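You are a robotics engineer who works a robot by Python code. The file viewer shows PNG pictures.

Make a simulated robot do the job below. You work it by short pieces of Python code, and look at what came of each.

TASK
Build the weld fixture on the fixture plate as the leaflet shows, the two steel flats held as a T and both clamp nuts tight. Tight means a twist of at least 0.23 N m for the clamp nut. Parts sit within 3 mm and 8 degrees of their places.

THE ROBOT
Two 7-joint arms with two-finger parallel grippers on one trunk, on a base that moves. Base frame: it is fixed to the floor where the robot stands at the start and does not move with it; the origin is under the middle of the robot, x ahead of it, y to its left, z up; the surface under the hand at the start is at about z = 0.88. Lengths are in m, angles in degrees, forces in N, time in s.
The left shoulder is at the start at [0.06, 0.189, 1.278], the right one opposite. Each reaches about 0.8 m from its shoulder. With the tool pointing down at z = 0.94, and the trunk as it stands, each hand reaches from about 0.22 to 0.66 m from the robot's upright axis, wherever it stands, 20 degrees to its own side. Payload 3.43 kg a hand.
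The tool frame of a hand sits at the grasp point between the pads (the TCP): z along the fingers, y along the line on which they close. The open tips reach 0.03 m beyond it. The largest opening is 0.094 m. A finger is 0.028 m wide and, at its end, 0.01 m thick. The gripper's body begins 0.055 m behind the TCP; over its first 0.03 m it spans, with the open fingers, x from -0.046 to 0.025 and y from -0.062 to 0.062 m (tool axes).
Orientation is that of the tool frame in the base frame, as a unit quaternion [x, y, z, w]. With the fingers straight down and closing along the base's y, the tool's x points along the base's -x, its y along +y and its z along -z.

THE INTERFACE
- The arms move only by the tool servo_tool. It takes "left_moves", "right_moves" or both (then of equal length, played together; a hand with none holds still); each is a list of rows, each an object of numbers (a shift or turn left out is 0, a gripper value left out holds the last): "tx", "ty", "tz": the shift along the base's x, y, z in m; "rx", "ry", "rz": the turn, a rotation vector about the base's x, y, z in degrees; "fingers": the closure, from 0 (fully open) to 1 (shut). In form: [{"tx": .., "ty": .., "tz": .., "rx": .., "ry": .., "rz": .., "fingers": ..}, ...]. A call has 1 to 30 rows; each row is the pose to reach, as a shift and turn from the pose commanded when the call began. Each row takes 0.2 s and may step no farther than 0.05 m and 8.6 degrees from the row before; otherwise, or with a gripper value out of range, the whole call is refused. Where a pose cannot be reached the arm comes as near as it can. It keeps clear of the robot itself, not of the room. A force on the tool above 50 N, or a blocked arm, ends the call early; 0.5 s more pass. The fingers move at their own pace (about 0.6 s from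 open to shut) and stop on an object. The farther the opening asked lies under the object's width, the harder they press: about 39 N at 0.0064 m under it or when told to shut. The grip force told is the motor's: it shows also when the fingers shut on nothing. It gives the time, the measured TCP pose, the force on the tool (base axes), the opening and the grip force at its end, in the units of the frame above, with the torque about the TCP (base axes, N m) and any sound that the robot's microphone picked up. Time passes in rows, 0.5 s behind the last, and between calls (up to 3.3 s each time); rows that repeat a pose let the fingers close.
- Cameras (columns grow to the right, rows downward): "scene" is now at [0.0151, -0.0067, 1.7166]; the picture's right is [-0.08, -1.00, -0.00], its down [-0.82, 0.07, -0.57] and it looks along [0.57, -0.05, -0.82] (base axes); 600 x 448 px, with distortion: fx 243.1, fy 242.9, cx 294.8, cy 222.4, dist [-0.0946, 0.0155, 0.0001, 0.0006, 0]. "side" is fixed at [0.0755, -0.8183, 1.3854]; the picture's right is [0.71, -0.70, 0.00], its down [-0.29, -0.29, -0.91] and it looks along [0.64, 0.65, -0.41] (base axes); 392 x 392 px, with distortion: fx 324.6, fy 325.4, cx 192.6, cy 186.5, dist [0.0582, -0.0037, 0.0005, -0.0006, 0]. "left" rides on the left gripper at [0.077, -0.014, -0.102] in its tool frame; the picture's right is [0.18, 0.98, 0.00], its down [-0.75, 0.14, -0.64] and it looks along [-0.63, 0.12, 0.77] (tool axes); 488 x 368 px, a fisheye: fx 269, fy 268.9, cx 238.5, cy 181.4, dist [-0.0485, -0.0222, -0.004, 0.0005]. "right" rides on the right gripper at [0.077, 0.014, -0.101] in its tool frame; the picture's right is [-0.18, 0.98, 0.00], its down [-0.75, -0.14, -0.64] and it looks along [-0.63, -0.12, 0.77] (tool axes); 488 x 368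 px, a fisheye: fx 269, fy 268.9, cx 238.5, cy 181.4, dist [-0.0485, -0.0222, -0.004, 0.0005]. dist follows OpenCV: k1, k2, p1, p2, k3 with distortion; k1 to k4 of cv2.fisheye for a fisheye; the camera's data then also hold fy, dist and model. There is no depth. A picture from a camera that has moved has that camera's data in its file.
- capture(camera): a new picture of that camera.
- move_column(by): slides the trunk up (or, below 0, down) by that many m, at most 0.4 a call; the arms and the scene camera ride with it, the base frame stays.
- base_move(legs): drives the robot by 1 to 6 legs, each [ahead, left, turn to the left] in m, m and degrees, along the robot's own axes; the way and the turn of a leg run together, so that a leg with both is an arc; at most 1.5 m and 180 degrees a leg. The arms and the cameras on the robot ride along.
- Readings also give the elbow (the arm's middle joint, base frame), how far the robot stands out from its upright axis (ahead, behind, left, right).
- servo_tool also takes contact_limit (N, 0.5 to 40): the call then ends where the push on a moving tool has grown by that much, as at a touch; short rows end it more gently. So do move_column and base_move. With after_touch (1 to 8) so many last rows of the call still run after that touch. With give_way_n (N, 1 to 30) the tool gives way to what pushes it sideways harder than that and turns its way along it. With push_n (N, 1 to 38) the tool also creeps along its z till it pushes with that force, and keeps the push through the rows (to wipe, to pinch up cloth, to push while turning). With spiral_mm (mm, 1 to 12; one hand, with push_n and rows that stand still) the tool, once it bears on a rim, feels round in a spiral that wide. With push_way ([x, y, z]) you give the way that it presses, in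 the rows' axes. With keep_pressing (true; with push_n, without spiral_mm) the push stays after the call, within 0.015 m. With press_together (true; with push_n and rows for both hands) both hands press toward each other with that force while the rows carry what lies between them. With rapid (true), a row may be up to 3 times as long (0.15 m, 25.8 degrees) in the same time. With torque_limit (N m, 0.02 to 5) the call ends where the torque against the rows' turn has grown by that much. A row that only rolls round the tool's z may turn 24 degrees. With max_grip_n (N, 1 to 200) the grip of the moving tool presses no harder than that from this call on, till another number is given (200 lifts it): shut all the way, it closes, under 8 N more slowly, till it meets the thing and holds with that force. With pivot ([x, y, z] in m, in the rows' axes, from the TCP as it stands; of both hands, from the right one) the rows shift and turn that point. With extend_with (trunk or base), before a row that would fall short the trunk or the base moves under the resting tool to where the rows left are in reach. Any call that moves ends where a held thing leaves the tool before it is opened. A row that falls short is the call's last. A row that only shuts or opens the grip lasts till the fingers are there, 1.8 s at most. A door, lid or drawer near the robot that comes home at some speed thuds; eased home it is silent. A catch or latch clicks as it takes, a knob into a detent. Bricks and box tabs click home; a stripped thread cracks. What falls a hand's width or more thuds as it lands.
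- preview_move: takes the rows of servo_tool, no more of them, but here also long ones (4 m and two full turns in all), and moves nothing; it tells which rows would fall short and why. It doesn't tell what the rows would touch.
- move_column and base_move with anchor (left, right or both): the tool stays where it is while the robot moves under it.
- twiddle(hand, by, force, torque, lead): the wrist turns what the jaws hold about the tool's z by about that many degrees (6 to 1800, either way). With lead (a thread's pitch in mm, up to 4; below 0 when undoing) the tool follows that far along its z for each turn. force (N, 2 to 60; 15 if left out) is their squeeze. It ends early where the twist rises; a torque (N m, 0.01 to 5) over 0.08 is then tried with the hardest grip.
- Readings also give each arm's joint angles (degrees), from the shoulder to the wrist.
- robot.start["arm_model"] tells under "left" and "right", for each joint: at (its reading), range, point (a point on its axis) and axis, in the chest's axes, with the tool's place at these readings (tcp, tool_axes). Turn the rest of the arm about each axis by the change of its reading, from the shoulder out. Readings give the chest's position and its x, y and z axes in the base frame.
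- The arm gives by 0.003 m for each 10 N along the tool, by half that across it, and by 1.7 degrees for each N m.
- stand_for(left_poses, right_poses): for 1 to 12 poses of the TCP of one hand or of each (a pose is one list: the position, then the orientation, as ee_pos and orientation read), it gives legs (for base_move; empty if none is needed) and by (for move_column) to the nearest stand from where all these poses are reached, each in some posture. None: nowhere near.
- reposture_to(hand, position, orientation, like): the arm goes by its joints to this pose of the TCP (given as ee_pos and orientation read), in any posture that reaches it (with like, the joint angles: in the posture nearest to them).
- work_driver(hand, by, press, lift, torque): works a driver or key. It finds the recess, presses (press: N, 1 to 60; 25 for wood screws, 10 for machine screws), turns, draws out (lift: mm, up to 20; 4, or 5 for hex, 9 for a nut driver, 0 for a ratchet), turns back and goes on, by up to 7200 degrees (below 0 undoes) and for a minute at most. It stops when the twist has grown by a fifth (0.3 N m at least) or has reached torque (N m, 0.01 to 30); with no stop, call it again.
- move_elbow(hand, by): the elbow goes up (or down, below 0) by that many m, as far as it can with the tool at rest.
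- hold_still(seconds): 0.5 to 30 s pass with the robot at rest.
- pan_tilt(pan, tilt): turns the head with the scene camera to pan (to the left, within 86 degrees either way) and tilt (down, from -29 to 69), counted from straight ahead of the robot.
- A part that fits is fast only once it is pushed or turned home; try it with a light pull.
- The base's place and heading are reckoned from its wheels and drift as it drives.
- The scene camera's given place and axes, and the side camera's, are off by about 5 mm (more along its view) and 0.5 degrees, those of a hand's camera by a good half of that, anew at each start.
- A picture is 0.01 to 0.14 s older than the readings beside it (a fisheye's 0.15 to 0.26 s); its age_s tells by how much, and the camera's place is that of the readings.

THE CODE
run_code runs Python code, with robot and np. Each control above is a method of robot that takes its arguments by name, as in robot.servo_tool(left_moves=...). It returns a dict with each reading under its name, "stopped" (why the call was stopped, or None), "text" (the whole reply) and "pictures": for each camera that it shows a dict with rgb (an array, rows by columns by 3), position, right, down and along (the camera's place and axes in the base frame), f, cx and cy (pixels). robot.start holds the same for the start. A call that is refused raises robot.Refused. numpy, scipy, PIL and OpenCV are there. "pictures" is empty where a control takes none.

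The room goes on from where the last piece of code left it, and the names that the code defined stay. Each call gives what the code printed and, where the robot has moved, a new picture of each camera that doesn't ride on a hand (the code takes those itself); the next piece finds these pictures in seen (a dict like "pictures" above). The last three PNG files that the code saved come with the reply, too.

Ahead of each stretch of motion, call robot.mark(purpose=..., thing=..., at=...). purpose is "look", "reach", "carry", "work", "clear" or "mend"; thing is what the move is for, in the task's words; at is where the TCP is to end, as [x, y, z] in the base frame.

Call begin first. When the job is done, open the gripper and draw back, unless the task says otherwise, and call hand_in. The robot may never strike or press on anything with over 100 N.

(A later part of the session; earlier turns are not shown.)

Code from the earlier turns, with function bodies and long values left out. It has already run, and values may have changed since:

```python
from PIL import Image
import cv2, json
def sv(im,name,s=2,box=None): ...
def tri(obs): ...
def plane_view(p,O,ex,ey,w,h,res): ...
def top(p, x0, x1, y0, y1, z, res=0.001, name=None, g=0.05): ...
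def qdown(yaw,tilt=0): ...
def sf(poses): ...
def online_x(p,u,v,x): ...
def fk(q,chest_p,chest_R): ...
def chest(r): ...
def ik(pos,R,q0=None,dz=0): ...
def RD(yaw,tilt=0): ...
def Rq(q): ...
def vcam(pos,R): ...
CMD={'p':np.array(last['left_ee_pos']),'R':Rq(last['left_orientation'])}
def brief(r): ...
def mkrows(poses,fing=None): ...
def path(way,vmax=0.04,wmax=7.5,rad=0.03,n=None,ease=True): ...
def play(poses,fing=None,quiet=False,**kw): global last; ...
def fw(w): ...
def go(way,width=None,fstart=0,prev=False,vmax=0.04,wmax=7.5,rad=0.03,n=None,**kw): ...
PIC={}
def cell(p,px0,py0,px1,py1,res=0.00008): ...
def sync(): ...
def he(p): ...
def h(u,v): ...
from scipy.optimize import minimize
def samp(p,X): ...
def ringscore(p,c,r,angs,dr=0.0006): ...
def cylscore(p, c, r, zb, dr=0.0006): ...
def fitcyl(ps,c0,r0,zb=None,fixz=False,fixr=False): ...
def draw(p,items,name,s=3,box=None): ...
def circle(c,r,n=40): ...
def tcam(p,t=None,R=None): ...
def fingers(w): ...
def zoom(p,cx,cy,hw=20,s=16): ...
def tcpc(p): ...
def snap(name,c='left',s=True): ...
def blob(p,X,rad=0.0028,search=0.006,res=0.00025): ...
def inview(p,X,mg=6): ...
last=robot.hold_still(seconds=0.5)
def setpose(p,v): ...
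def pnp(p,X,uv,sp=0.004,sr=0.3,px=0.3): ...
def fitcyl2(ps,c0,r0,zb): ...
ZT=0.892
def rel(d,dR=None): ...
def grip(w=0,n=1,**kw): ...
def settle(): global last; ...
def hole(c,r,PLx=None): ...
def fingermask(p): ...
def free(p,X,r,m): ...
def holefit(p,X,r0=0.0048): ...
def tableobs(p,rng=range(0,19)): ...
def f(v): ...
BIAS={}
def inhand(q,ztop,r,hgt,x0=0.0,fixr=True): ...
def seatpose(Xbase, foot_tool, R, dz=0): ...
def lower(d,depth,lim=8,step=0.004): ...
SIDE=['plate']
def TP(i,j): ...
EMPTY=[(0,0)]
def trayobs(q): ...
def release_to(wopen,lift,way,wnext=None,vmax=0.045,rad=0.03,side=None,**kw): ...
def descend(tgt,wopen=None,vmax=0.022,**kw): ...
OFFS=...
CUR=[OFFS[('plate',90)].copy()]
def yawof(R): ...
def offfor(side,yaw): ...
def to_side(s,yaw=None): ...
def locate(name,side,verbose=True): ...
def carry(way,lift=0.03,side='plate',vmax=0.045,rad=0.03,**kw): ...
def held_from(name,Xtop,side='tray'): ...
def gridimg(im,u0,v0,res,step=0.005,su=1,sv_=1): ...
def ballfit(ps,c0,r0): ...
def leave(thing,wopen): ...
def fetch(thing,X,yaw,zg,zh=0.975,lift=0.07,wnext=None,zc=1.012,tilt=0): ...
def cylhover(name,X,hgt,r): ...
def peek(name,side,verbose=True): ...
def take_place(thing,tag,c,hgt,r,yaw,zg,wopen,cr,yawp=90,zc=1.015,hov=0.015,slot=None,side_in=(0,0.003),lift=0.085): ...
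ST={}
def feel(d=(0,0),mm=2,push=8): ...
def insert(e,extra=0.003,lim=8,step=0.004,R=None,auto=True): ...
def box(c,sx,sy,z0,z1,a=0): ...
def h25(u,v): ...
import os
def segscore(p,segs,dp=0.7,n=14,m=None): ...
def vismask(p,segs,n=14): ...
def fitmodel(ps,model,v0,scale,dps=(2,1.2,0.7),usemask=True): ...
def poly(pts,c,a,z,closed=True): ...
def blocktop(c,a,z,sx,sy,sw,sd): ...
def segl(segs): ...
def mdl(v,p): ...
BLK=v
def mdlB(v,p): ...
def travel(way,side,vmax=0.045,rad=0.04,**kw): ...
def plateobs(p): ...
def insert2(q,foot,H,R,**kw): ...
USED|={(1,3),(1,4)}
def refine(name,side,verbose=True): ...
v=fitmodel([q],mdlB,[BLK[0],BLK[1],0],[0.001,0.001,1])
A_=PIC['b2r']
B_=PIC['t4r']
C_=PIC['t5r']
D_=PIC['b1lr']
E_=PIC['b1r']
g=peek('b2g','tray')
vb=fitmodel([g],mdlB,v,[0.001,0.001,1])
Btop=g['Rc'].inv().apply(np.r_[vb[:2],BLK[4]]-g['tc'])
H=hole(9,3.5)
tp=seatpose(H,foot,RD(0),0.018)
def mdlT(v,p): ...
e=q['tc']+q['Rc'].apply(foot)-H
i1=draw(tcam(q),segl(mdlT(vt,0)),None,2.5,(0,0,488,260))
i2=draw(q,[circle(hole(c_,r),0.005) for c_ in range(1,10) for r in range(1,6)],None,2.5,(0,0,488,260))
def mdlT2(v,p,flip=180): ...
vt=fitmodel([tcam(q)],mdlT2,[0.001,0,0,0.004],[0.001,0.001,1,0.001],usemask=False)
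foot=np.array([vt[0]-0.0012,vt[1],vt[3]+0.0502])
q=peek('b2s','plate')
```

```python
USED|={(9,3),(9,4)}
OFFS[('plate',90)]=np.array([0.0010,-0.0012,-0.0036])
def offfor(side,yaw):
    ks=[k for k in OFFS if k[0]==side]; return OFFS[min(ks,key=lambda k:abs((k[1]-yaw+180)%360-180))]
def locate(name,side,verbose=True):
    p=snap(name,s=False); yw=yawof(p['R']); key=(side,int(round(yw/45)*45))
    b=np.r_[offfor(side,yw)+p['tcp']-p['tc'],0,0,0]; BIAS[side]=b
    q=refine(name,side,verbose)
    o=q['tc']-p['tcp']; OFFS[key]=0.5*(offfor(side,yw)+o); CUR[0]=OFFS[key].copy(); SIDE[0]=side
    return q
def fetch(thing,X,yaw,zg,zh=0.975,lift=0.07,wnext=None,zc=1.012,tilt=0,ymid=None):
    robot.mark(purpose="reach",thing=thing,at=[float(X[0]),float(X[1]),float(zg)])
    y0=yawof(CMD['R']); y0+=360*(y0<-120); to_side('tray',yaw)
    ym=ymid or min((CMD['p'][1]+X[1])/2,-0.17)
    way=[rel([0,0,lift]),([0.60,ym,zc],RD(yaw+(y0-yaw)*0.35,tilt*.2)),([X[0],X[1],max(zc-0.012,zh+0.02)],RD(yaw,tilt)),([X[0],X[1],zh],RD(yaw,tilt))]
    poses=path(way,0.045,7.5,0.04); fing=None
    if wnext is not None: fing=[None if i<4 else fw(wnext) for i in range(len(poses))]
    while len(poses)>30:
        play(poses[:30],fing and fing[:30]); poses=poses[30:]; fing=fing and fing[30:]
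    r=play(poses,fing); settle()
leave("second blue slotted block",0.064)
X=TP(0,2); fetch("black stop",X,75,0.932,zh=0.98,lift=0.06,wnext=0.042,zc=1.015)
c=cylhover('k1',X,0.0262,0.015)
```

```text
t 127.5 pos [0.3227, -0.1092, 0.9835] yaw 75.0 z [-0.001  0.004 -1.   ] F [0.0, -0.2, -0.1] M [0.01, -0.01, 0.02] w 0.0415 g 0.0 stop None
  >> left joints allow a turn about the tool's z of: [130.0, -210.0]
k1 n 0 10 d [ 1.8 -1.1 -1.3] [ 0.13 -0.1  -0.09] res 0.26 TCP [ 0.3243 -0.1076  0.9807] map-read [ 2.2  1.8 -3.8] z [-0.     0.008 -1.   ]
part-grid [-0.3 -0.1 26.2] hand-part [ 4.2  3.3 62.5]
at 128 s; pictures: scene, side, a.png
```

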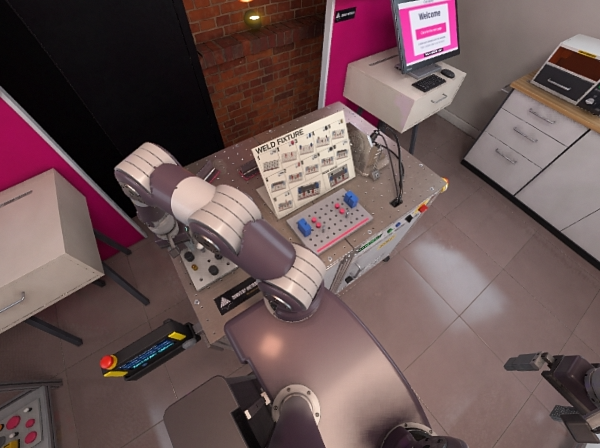

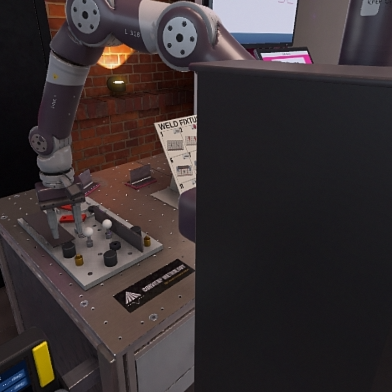

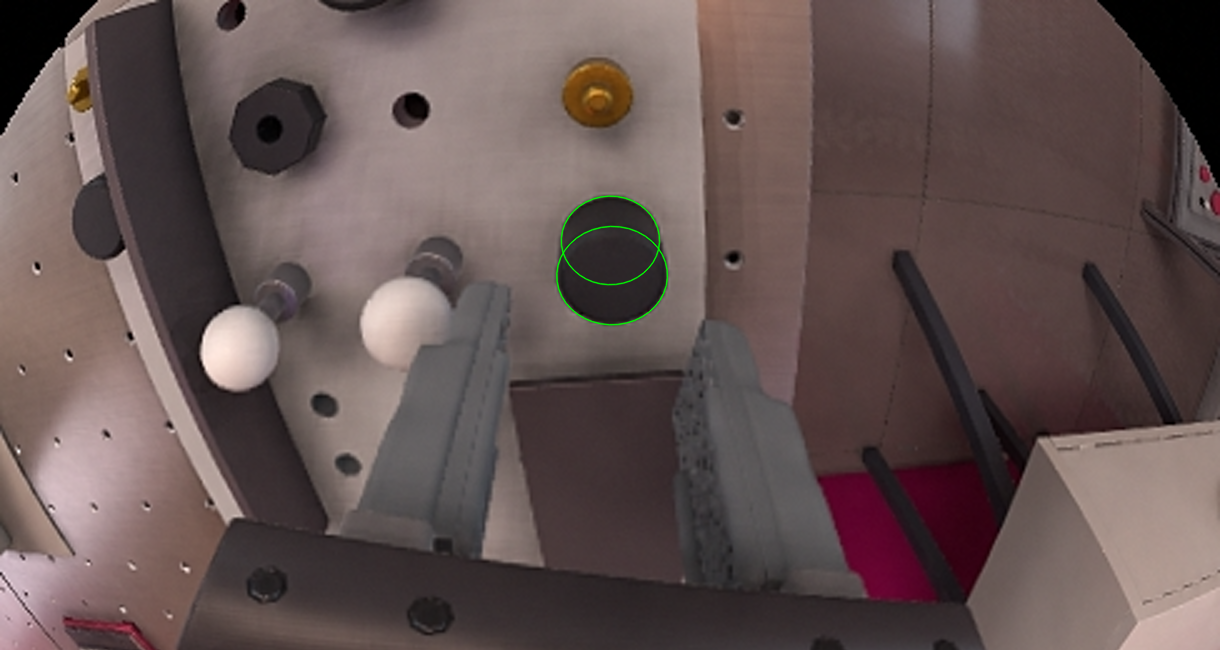

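```python
def take_place(thing,tag,c,hgt,r,yaw,zg,wopen,cr,yawp=90,zc=1.02,hov=0.017,slot=None,side_in=(0,0.0),lift=0.085,inh=None,wexp=None):
    descend(([c[0],c[1],zg],RD(yaw)),wopen)
    grip(0)
    g=peek(tag+'g','tray'); top_t=g['Rc'].inv().apply(np.array(c)-g['tc']); print('top in tool',(top_t*1000).round(1))
    if abs(last['left_gripper_width']-(wexp or 2*r))>0.004: print('odd width'); return
    H=hole(*cr); robot.mark(purpose="carry",thing=thing,at=[float(H[0]),float(H[1]),float(zg+0.003)])
    foot=np.array([top_t[0],0.0,top_t[2]+hgt]); tp=seatpose(H,foot,RD(yawp),hov)
    carry([([0.58,min((c[1]+H[1])/2-0.01,-0.2),zc+0.004],RD(yaw+(yawp-yaw)*0.4)),([tp[0][0]+side_in[0],tp[0][1]+side_in[1],zc],RD(yawp)),tp],lift=lift)
    if slot: EMPTY.append(slot)
    settle(); q=locate(tag+'h','plate')
    cc,r_=(inh or inhand)(q,top_t[2],r,hgt,x0=top_t[0],fixr=False); print('in hand',(cc*1000).round(1),round(r_*1000,2)); foot=cc+[0,0,hgt]
    e=q['tc']+q['Rc'].apply(foot)-H; print('foot-hole',(e*1000).round(1))
    i1=draw(q,[circle(H,0.005),circle(q['tc']+q['Rc'].apply(foot),r),circle(q['tc']+q['Rc'].apply(cc),r)],None,3.5,(130,30,360,220))
    Image.fromarray(i1).save('a.png')
    ST.update(e=e,foot=foot,H=H,cr=cr,q=q)
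    if np.linalg.norm(cc[:2]-[top_t[0],0.0])>0.0016 or np.linalg.norm(e[:2])>0.006: print('check'); return
    insert(e)
    q=peek(tag+'s','plate'); print('foot-hole',((q['tc']+q['Rc'].apply(foot)-H)*1000).round(1))
    i2=draw(q,[circle(H,r),circle(H+[0,0,hgt],r)],None,3.5,(130,30,360,220)); Image.fromarray(np.hstack([i1,i2])).save('a.png')
    USED.add(cr)
take_place("black stop",'k1',c,0.0262,0.015,75,ZT+0.040,0.040,(2,5),yawp=72,slot=(0,2),side_in=(0.001,0.002),lift=0.09)
```

```text
t 129.3 pos [0.3164, -0.1169, 0.9333] yaw 75.0 z [-0.003 -0.002 -1.   ] F [0.1, 0.8, -0.1] M [0.04, 0.02, 0.0] w 0.0399 g 0.0 stop None
  >> left joints allow a turn about the tool's z of: [130.0, -210.0]
t 129.8 pos [0.3165, -0.1165, 0.9332] yaw 75.0 z [-0.002 -0.004 -1.   ] F [0.8, -1.5, 0.8] M [0.01, -0.04, -0.02] w 0.0288 g 39.3 stop None
  >> left joints allow a turn about the tool's z of: [130.0, -210.0]
k1g n 0 1 d [ 2.  -1.9 -0.4] [0.03 0.02 0.  ] res 0.01 TCP [ 0.3182 -0.1144  0.9299] map-read [ 1.7  2.1 -3.3] z [-0.003 -0.001 -1.   ]
top in tool [-3.8 -0.9 11.7]
t 134.4 pos [0.7593, -0.2176, 0.9497] yaw 72.4 z [-0.003  0.    -1.   ] F [-0.4, -0.9, 0.0] M [-0.01, 0.02, 0.02] w 0.0288 g 39.2 stop None
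  >> left joints allow a turn about the tool's z of: [190.0, -150.0]
k1h n 20 13 d [ 0.3 -4.3 -0.9] [ 0.18  0.01 -0.12] res 0.13 TCP [ 0.7619 -0.2178  0.9456] map-read [ 2.5 -0.3 -4.2] z [-0.005  0.004 -1.   ]
in hand [-4.2 -0.2 11.7] 14.86
foot-hole [-1.4 -2.7 13. ]
insert: sank 14.6 of 13.0 F [0.2, -1.1, 3.6] M [-0.07, -0.01, -0.02] stopped False []
k1s n 18 11 d [ 0.5 -4.4  0.8] [ 0.06  0.18 -0.09] res 0.13 TCP [ 0.763  -0.2145  0.9323] map-read [ 1.6 -0.7 -2.9] z [-0.005  0.003 -1.   ]
foot-hole [-0.3  0.5 -0.2]
at 136 s; pictures: scene, side, a.png
```

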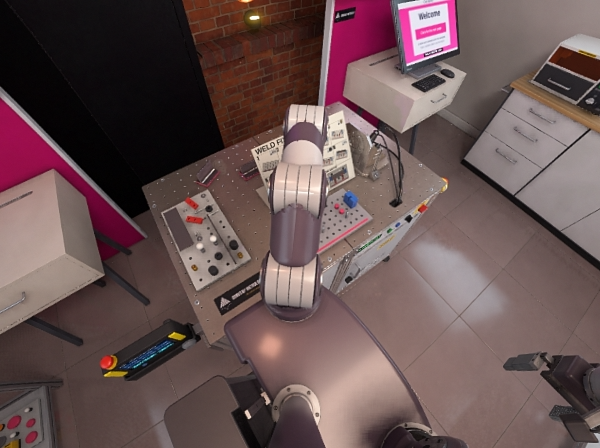

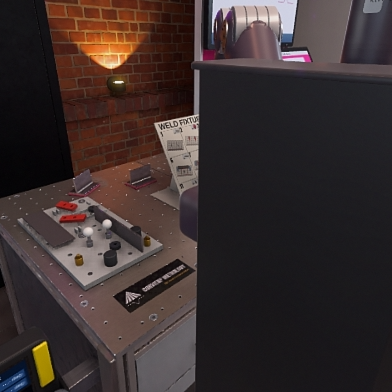

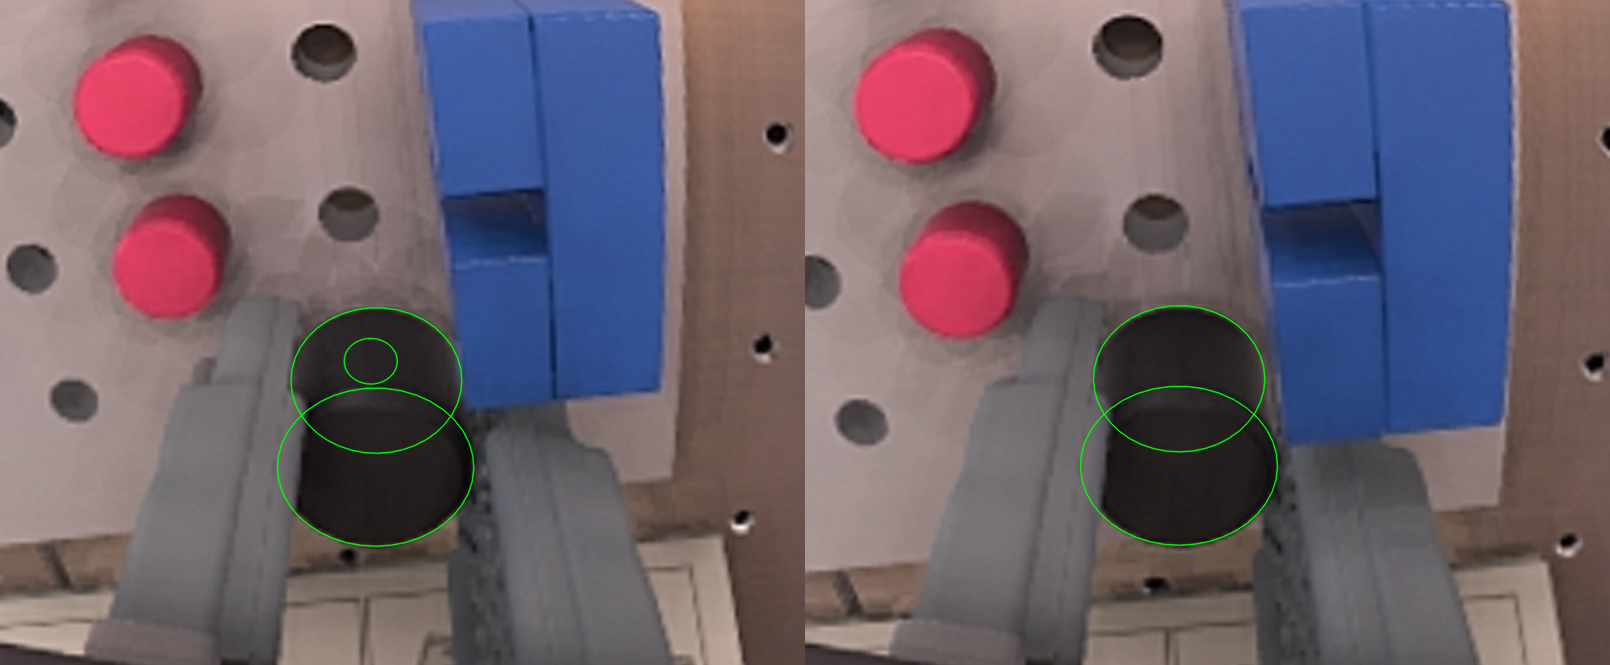

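```python
leave("black stop",0.041)
X=TP(3,1); fetch("second black stop",X,180,0.932,zh=0.978,lift=0.065,zc=1.008)
c=cylhover('k2',X,0.0262,0.015)
```

```text
t 141.6 pos [0.4791, -0.1615, 0.9827] yaw 179.7 z [ 0.006  0.006 -1.   ] F [0.1, -0.2, -0.7] M [0.03, -0.01, 0.0] w 0.0409 g 0.0 stop None
  >> left joints allow a turn about the tool's z of: [250.0, -90.0]
k2 n 0 14 d [4.6 0.6 0.3] [-0.12  0.11 -0.15] res 0.13 TCP [ 0.4823 -0.1605  0.9793] map-read [ 3.3  1.  -3.5] z [ 0.006  0.004 -1.   ]
part-grid [ 0.1  0.5 26.2] hand-part [ 0.2 -0.1 61.1]
at 142 s; pictures: scene, side, a.png
```

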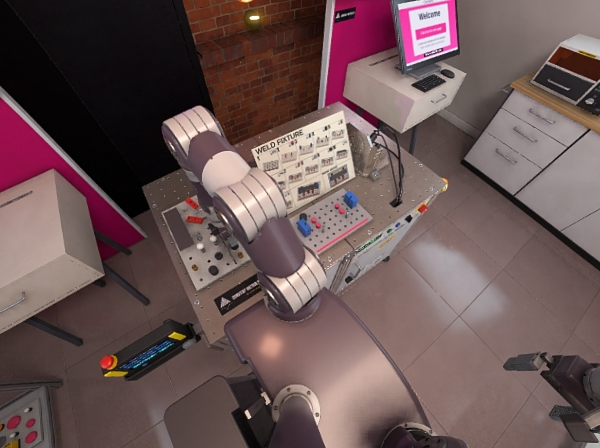

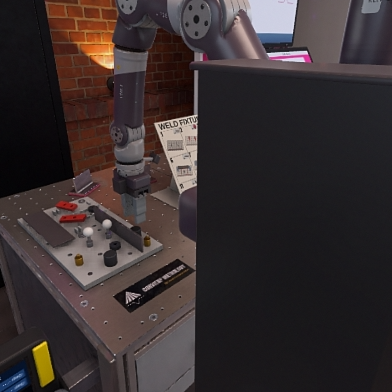

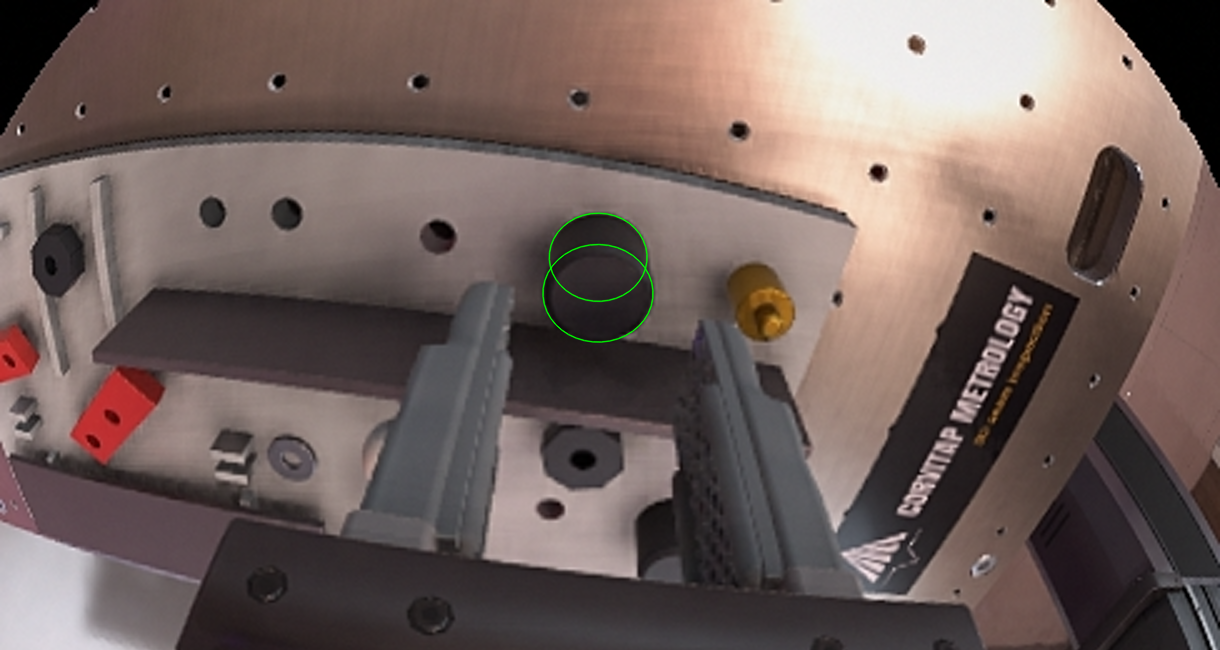

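```python
take_place("second black stop",'k2',c,0.0262,0.015,180,ZT+0.040,0.040,(8,5),yawp=110,slot=(3,1),side_in=(-0.001,0.002),lift=0.07,zc=1.012,hov=0.018)
```

```text
t 143.3 pos [0.4797, -0.162, 0.9337] yaw -179.8 z [ 0.004 -0.004 -1.   ] F [-0.5, 0.5, -0.1] M [0.01, 0.01, 0.01] w 0.0409 g 0.0 stop None
  >> left joints allow a turn about the tool's z of: [270.0, -90.0]
t 143.9 pos [0.4795, -0.1619, 0.9336] yaw -179.8 z [-0.002 -0.    -1.   ] F [-0.3, 0.4, 0.0] M [0.0, 0.0, -0.02] w 0.029 g 39.2 stop None
  >> left joints allow a turn about the tool's z of: [270.0, -90.0]
k2g n 0 10 d [ 2.9 -1.2  0.2] [ 0.04  0.08 -0.07] res 0.08 TCP [ 0.4816 -0.1618  0.9304] map-read [ 2.1  0.1 -3.2] z [-0.004  0.001 -1.   ]
top in tool [ 0.6 -1.3 12.2]
t 148.6 pos [0.9407, -0.2086, 0.9577] yaw 110.3 z [ 0.  0. -1.] F [-0.6, -0.2, -1.8] M [-0.02, 0.03, -0.01] w 0.029 g 39.6 stop None
  >> left joints allow a turn about the tool's z of: [240.0, -90.0]
k2h n 20 4 d [ 3.4 -4.3 -0.1] [ 0.06  0.18 -0.17] res 0.10 TCP [ 0.943  -0.2096  0.9535] map-read [ 2.1 -1.1 -4.3] z [-0.001  0.004 -1.   ]
in hand [ 0.4  0.2 12.2] 14.76
foot-hole [-1.6  1.1 20.4]
insert: sank 8.9 of 20.4 F [-3.5, 0.4, 1.7] M [0.01, 0.11, 0.02] stopped True []
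t 155.7 pos [0.9434, -0.2098, 0.9371] yaw 110.4 z [-0.002  0.001 -1.   ] F [-2.5, -1.8, 0.7] M [-0.04, 0.08, -0.01] w 0.029 g 39.3 stop stopped in row 2 (left hand): it sank and bears again, or is held from two sides; the commanded pose is now the measured one
  >> left joints allow a turn about the tool's z of: [240.0, -90.0]
  >> the left tool went since the first touch: [-0.0008, 0.0007, -0.0114]
  >> stopped in row 2 (left hand): it sank and bears again, or is held from two sides; the commanded pose is now the measured one
sank 11.8
k2s n 18 4 d [ 2.7 -3.7 -2. ] [ 0.26  0.1  -0.07] res 0.08 TCP [ 0.9447 -0.2113  0.9328] map-read [ 1.3 -1.5 -4.3] z [-0.005  0.006 -1.   ]
foot-hole [-0.  -0.5 -0.3]
at 156 s; pictures: scene, side, a.png
```

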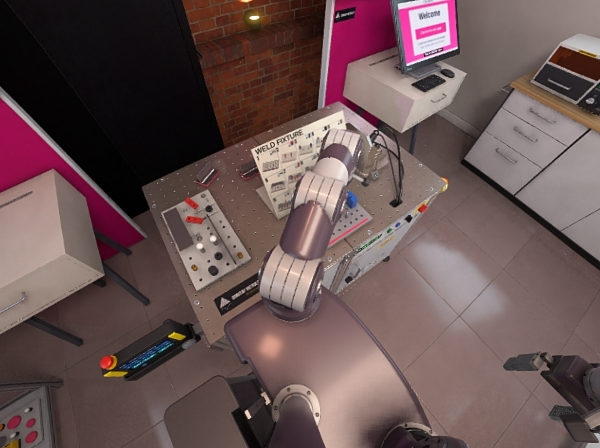

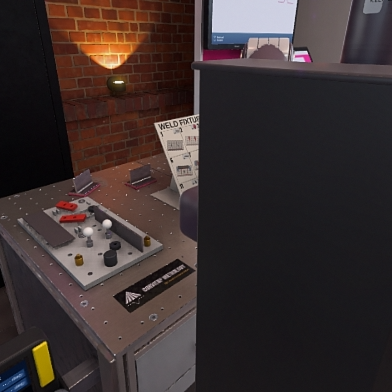

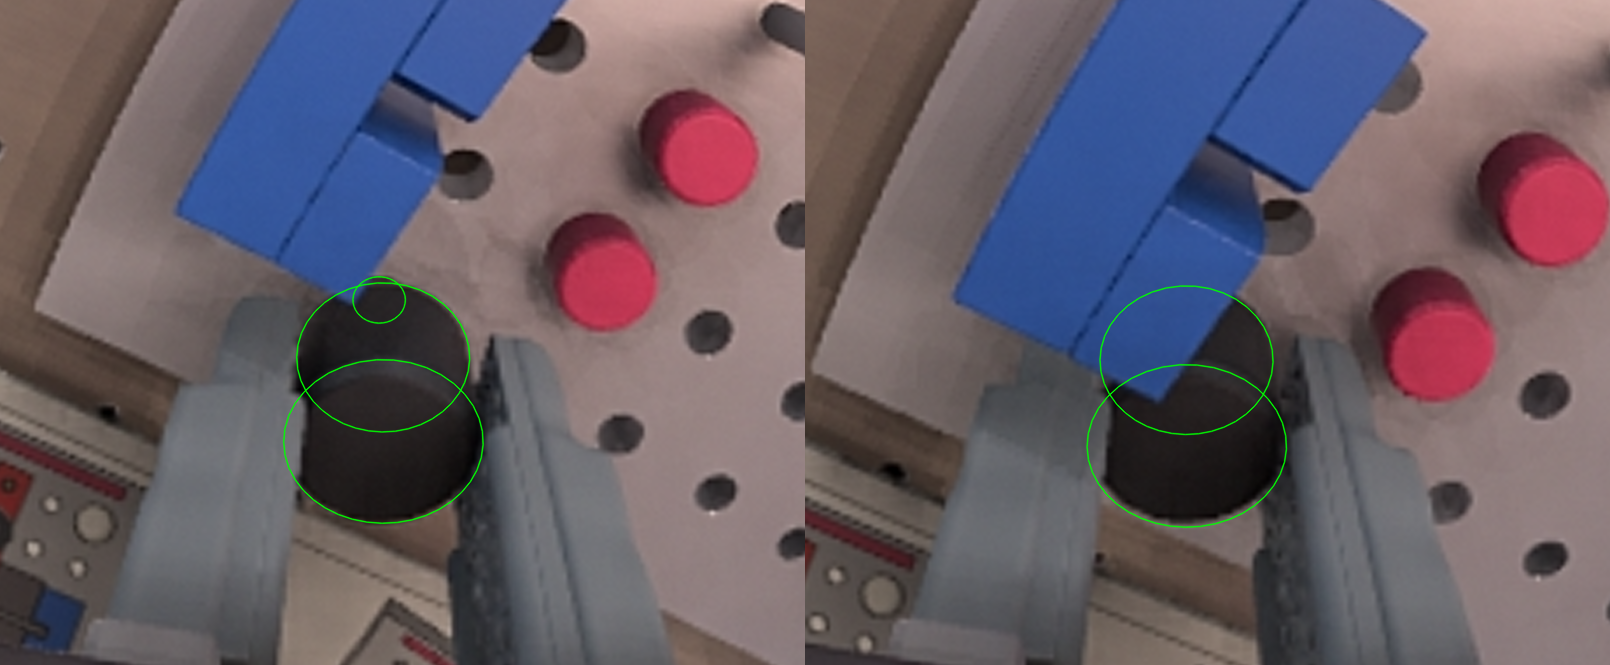

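```python
leave("second black stop",0.041)
X=TP(1,0); fetch("third black stop",X,90,0.932,zh=0.972,lift=0.068,zc=1.008)
c=cylhover('k3',X,0.0262,0.015); os.replace('a.png','b.png')
if np.linalg.norm((c-X)[:2])<0.0015:
    take_place("third black stop",'k3',c,0.0262,0.015,90,ZT+0.040,0.040,(5,2),yawp=90,slot=(1,0),lift=0.08,zc=1.012,hov=0.016)
```

```text
t 160.7 pos [0.373, -0.2112, 0.975] yaw 90.0 z [ 0.007  0.001 -1.   ] F [0.2, 0.2, 0.8] M [-0.01, -0.03, 0.0] w 0.0409 g 0.1 stop None
  >> left joints allow a turn about the tool's z of: [140.0, -200.0]
k3 n 0 18 d [ 1.  -2.2 -0.9] [ 0.12  0.06 -0.14] res 0.15 TCP [ 0.3738 -0.2089  0.9718] map-read [ 0.9  2.3 -3.3] z [ 0.009  0.004 -1.   ]
part-grid [ 0.   0.1 26.2] hand-part [-0.4  2.1 53.6]
t 162.5 pos [0.3736, -0.2147, 0.9349] yaw 90.0 z [ 0.    -0.003 -1.   ] F [0.3, 0.9, -0.6] M [0.05, -0.02, 0.0] w 0.0399 g 0.1 stop None
  >> left joints allow a turn about the tool's z of: [300.0, -200.0]
t 163.0 pos [0.374, -0.2144, 0.9349] yaw 90.0 z [ 0.    -0.003 -1.   ] F [-0.7, -0.9, 0.4] M [-0.01, 0.01, -0.01] w 0.0289 g 39.5 stop None
  >> left joints allow a turn about the tool's z of: [300.0, -200.0]
k3g n 0 11 d [ 1.  -2.2 -1.6] [ 0.07  0.08 -0.03] res 0.11 TCP [ 0.3749 -0.2127  0.9322] map-read [ 0.9  1.7 -2.7] z [-0.002 -0.002 -1.   ]
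top in tool [-1.7  0.6 13.9]
t 167.4 pos [0.8529, -0.3025, 0.9539] yaw 90.2 z [-0.001 -0.004 -1.   ] F [-0.1, 0.2, -0.7] M [0.01, -0.01, 0.0] w 0.0289 g 38.5 stop None
  >> left joints allow a turn about the tool's z of: [230.0, -110.0]
k3h n 16 15 d [ 1.3 -4.   0. ] [ 0.11  0.03 -0.06] res 0.22 TCP [ 0.8537 -0.3037  0.9495] map-read [ 0.8 -1.1 -4.4] z [-0.004 -0.001 -1.   ]
in hand [-2.1 -0.1 13.9] 14.92
foot-hole [-1.  -0.6 14.7]
insert: sank 15.6 of 14.7 F [-1.8, -0.5, 0.7] M [-0.05, 0.04, 0.01] stopped False []
k3s n 16 13 d [ 1.  -3.7  1.1] [ 0.08  0.1  -0.11] res 0.17 TCP [ 0.8551 -0.3029  0.9356] map-read [ 2.1 -1.8 -2.7] z [-0.007 -0.002 -1.   ]
foot-hole [0.3 0.1 0.8]
at 169 s; pictures: scene, side, b.png, a.png
```

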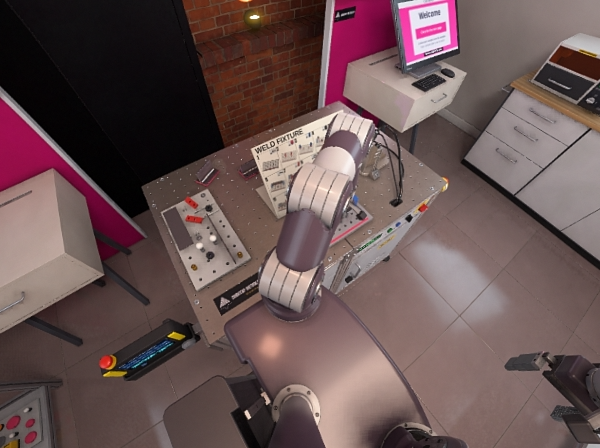

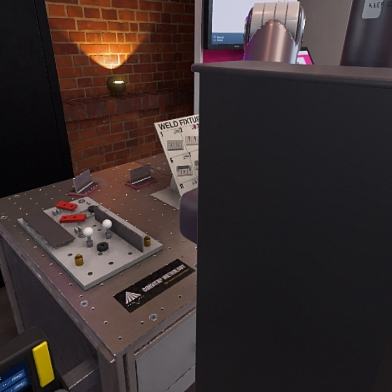

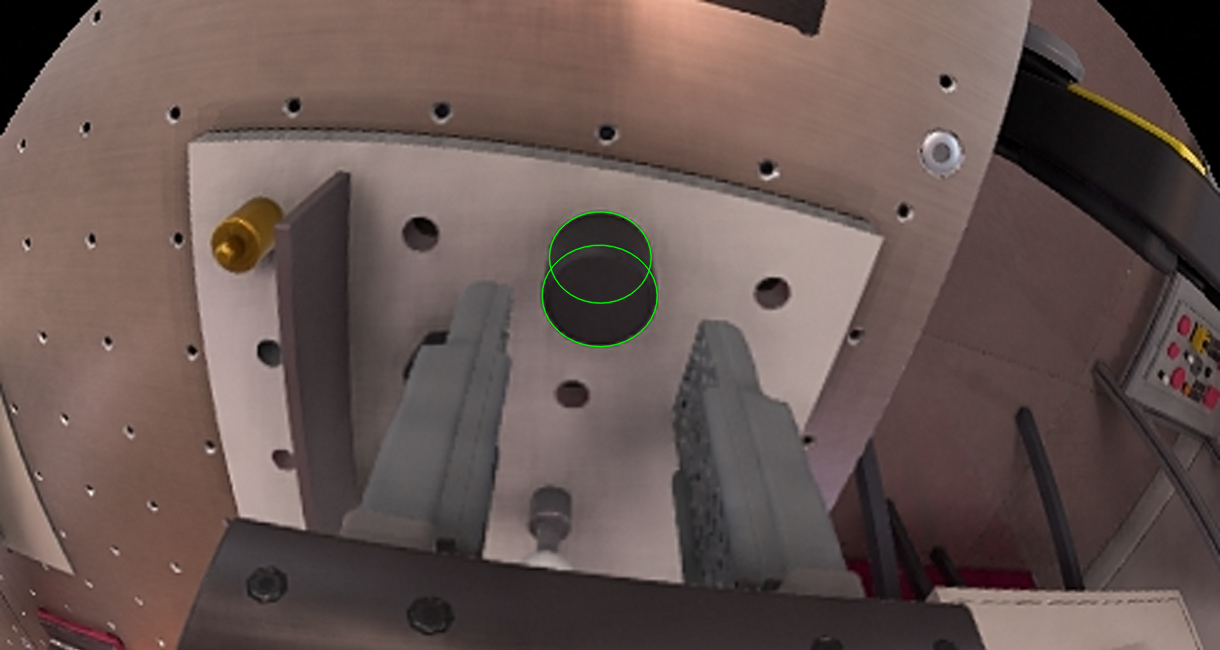

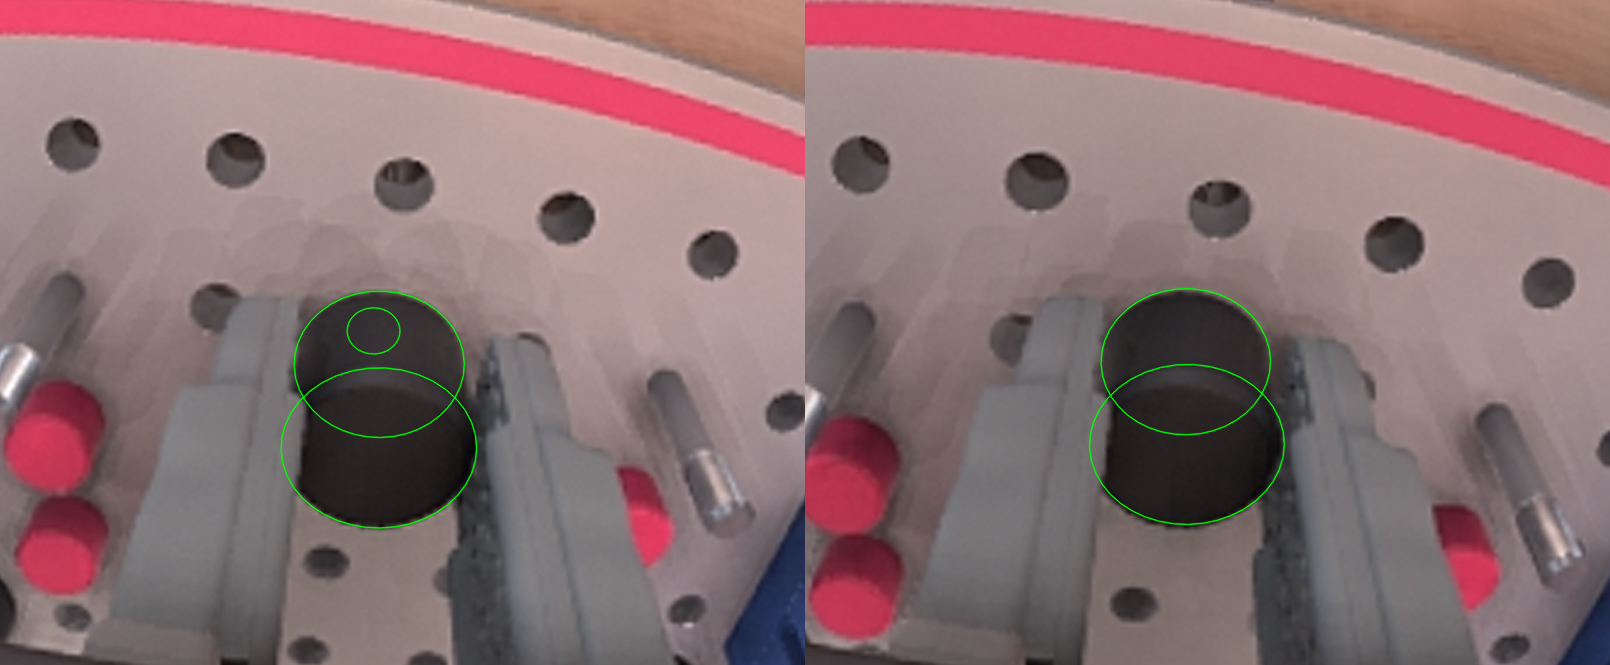

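```python
leave("third black stop",0.040)
X=TP(0,1); fetch("brass heel pin",X,90,0.927,zh=0.972,lift=0.062,zc=1.008,wnext=0.030)
c=cylhover('h1',X,0.0196,0.0085)
# both heel pins alike?
for k,Xh in [('t4r',TP(0,1)),('k2r',TP(3,0))]:
    pass
print(fitcyl2([PIC[k] for k in('t4r','k1r','h1r','g1cr')],TP(0,1)+[0,0,0.0196],0.0085,ZT))
print(fitcyl2([PIC[k] for k in('k2r','k3r','t5r','k2gr')],TP(3,0)+[0,0,0.0196],0.0085,ZT))
```

```text
t 174.5 pos [0.319, -0.1638, 0.9764] yaw 90.1 z [ 0.004 -0.004 -1.   ] F [-0.1, 0.4, -0.7] M [0.03, 0.04, 0.04] w 0.0303 g 0.0 stop None
  >> left joints allow a turn about the tool's z of: [140.0, -200.0]
h1 n 0 9 d [ 1.5 -1.2 -0.7] [ 0.03  0.03 -0.07] res 0.16 TCP [ 0.321  -0.1622  0.9727] map-read [ 2.2  1.5 -3.7] z [ 0.004 -0.003 -1.   ]
part-grid [-0.3 -0.1 19.6] hand-part [ 0.9 -1.1 61.1]
(array([ 0.32017061, -0.1608577 ,  0.9115788 ]), np.float64(0.00879415070295987), np.float64(0.8916227531550094))
(array([ 0.48218035, -0.2107262 ,  0.91118755]), np.float64(0.00904684369404301), np.float64(0.892486075628205))
at 175 s; pictures: scene, side, a.png
```

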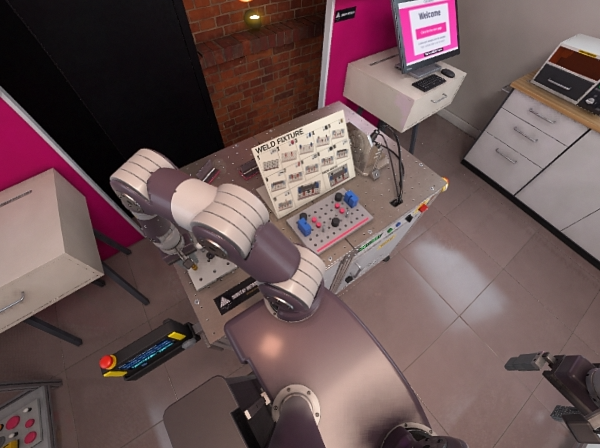

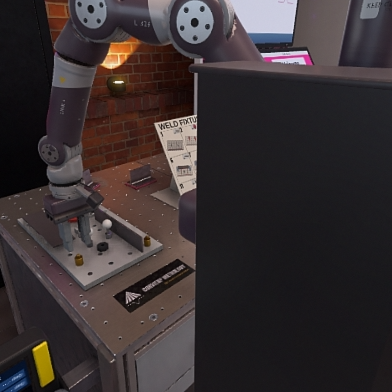

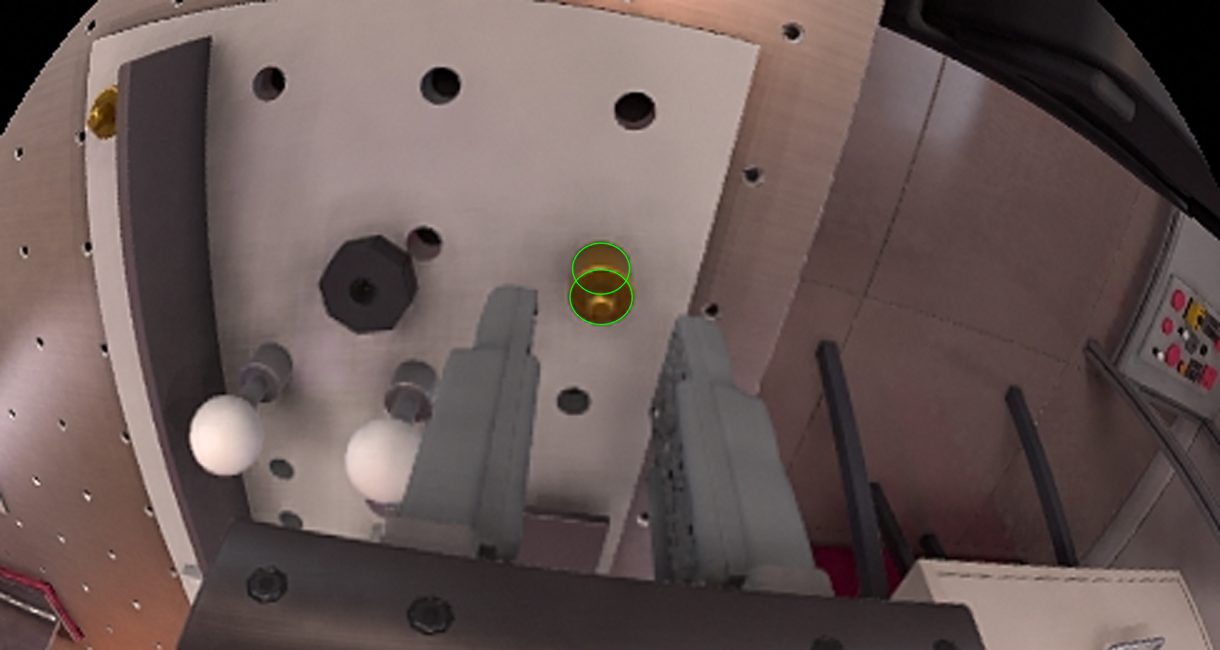

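```python
ims=[]
for k in ['t1r','k1r','k1gr','k2r','k2gr','k3r','k3gr','h1r']:
    im=top(PIC[k],0.35,0.46,-0.22,-0.11,0.906,0.0003,None,0.02); cv2.putText(im,k,(250,350),0,0.8,(255,255,0),2); ims.append(im)
Image.fromarray(np.vstack([np.hstack(ims[:4]),np.hstack(ims[4:])])).save('a.png')
sv(seen['side'],'b.png',10,(55,200,165,290))
```

```text
at 175 s; pictures: a.png, b.png
```

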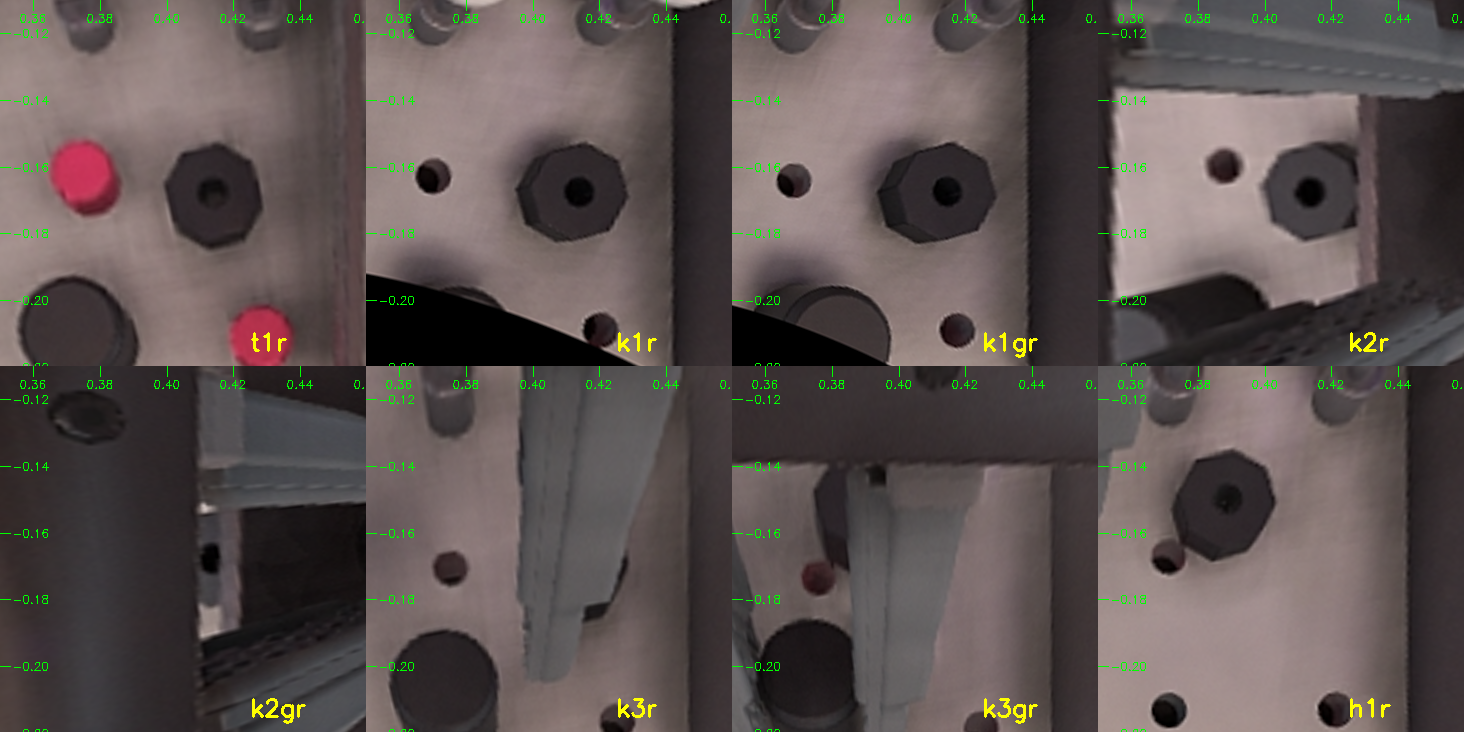

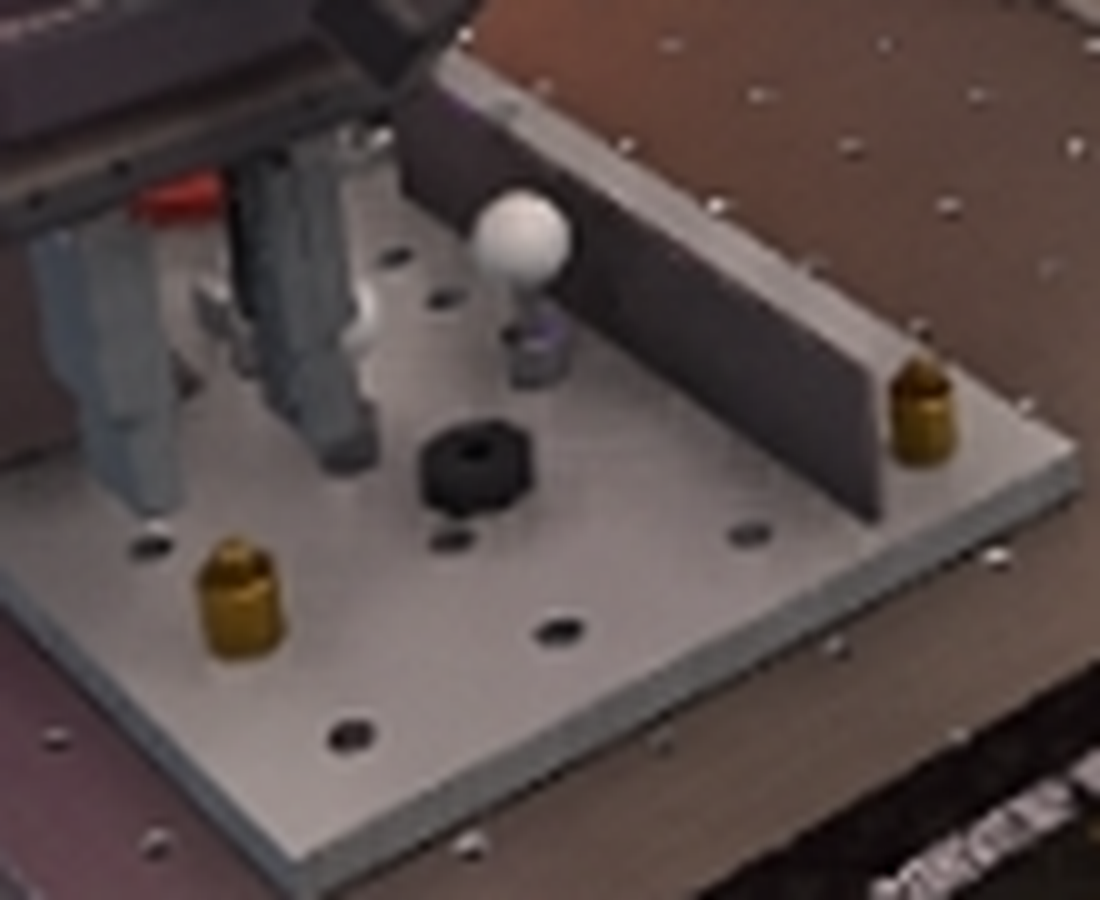

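```python
def inhand2(q,ztop,r,hgt,x0=0.0,fixr=True):
    c=tcam(q); angs=np.linspace(-1.0,1.0,18); far=np.r_[np.pi+np.linspace(-1.1,-0.55,6),np.pi+np.linspace(0.55,1.1,6)]
    def sc(v,dr):
        P0=np.array([x0+v[0]*1e-3,v[1]*1e-3,ztop])
        return -(0.6*ringscore(c,P0,r,far,dr)+ringscore(c,P0+[0,0,hgt],r,angs,dr))
    v=np.zeros(2)
    for dr in (0.0015,0.0008,0.0005): v=minimize(sc,v,args=(dr,),method='Nelder-Mead',options=dict(initial_simplex=v+np.vstack([np.zeros(2),np.eye(2)*0.7]),xatol=0.02,fatol=1e-3)).x
    return np.array([x0+v[0]*1e-3,v[1]*1e-3,ztop]),r
take_place("brass heel pin",'h1',c,0.0196,0.0088,90,ZT+0.035,0.029,(3,1),yawp=90,slot=(0,1),lift=0.085,zc=1.008,hov=0.016,inh=inhand2,side_in=(0,-0.002))
```

```text
t 176.3 pos [0.3196, -0.1628, 0.9298] yaw 90.2 z [-0.004 -0.004 -1.   ] F [-0.2, -0.1, 0.4] M [0.02, 0.03, 0.01] w 0.0291 g 0.0 stop None
  >> left joints allow a turn about the tool's z of: [140.0, -200.0]
t 176.9 pos [0.3191, -0.1631, 0.9299] yaw 90.2 z [-0.001 -0.004 -1.   ] F [-1.2, 1.1, 0.5] M [-0.02, 0.02, 0.02] w 0.0167 g 39.1 stop None
  >> left joints allow a turn about the tool's z of: [140.0, -200.0]
h1g n 0 2 d [ 2.7 -0.7  1.4] [-0.03  0.02 -0.02] res 0.05 TCP [ 0.3207 -0.1619  0.9267] map-read [ 1.6  1.2 -3.2] z [-0.001 -0.002 -1.   ]
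top in tool [-0.9  0.7 15.1]
t 181.6 pos [0.797, -0.3309, 0.9465] yaw 90.2 z [-0.004 -0.004 -1.   ] F [0.0, 0.1, -0.9] M [0.02, -0.02, 0.02] w 0.0167 g 38.6 stop None
  >> left joints allow a turn about the tool's z of: [230.0, -110.0]
h1h n 10 16 d [ 0.9 -3.2  0.5] [ 0.09  0.09 -0.12] res 0.27 TCP [ 0.7971 -0.3309  0.9431] map-read [ 0.1  0.  -3.4] z [-0.006  0.001 -1.   ]
in hand [-0.8  0.  15.1] 8.8
foot-hole [ 2.3  0.9 13.7]
insert: sank 1.8 of 13.7 F [-0.3, 0.0, -0.4] M [-0.01, 0.0, 0.02] stopped True []
t 187.1 pos [0.7927, -0.3317, 0.9332] yaw 90.2 z [-0.001 -0.001 -1.   ] F [-0.3, -1.0, -0.3] M [-0.03, 0.03, -0.02] w 0.0167 g 38.9 stop stopped in row 2 (left hand): it sank and bears again, or is held from two sides; the commanded pose is now the measured one
  >> left joints allow a turn about the tool's z of: [360.0, -110.0]
  >> the left tool went since the first touch: [0.0004, 0.0, -0.0105]
  >> stopped in row 2 (left hand): it sank and bears again, or is held from two sides; the commanded pose is now the measured one
sank 11.5
h1s n 9 15 d [ 0.4 -4.5 -1.6] [ 0.2   0.05 -0.09] res 0.26 TCP [ 0.7941 -0.3316  0.9291] map-read [ 1.4  0.1 -4.1] z [-0.002  0.004 -1.   ]
foot-hole [-0.6  0.4 -0.3]
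at 187 s; pictures: scene, side, a.png
```

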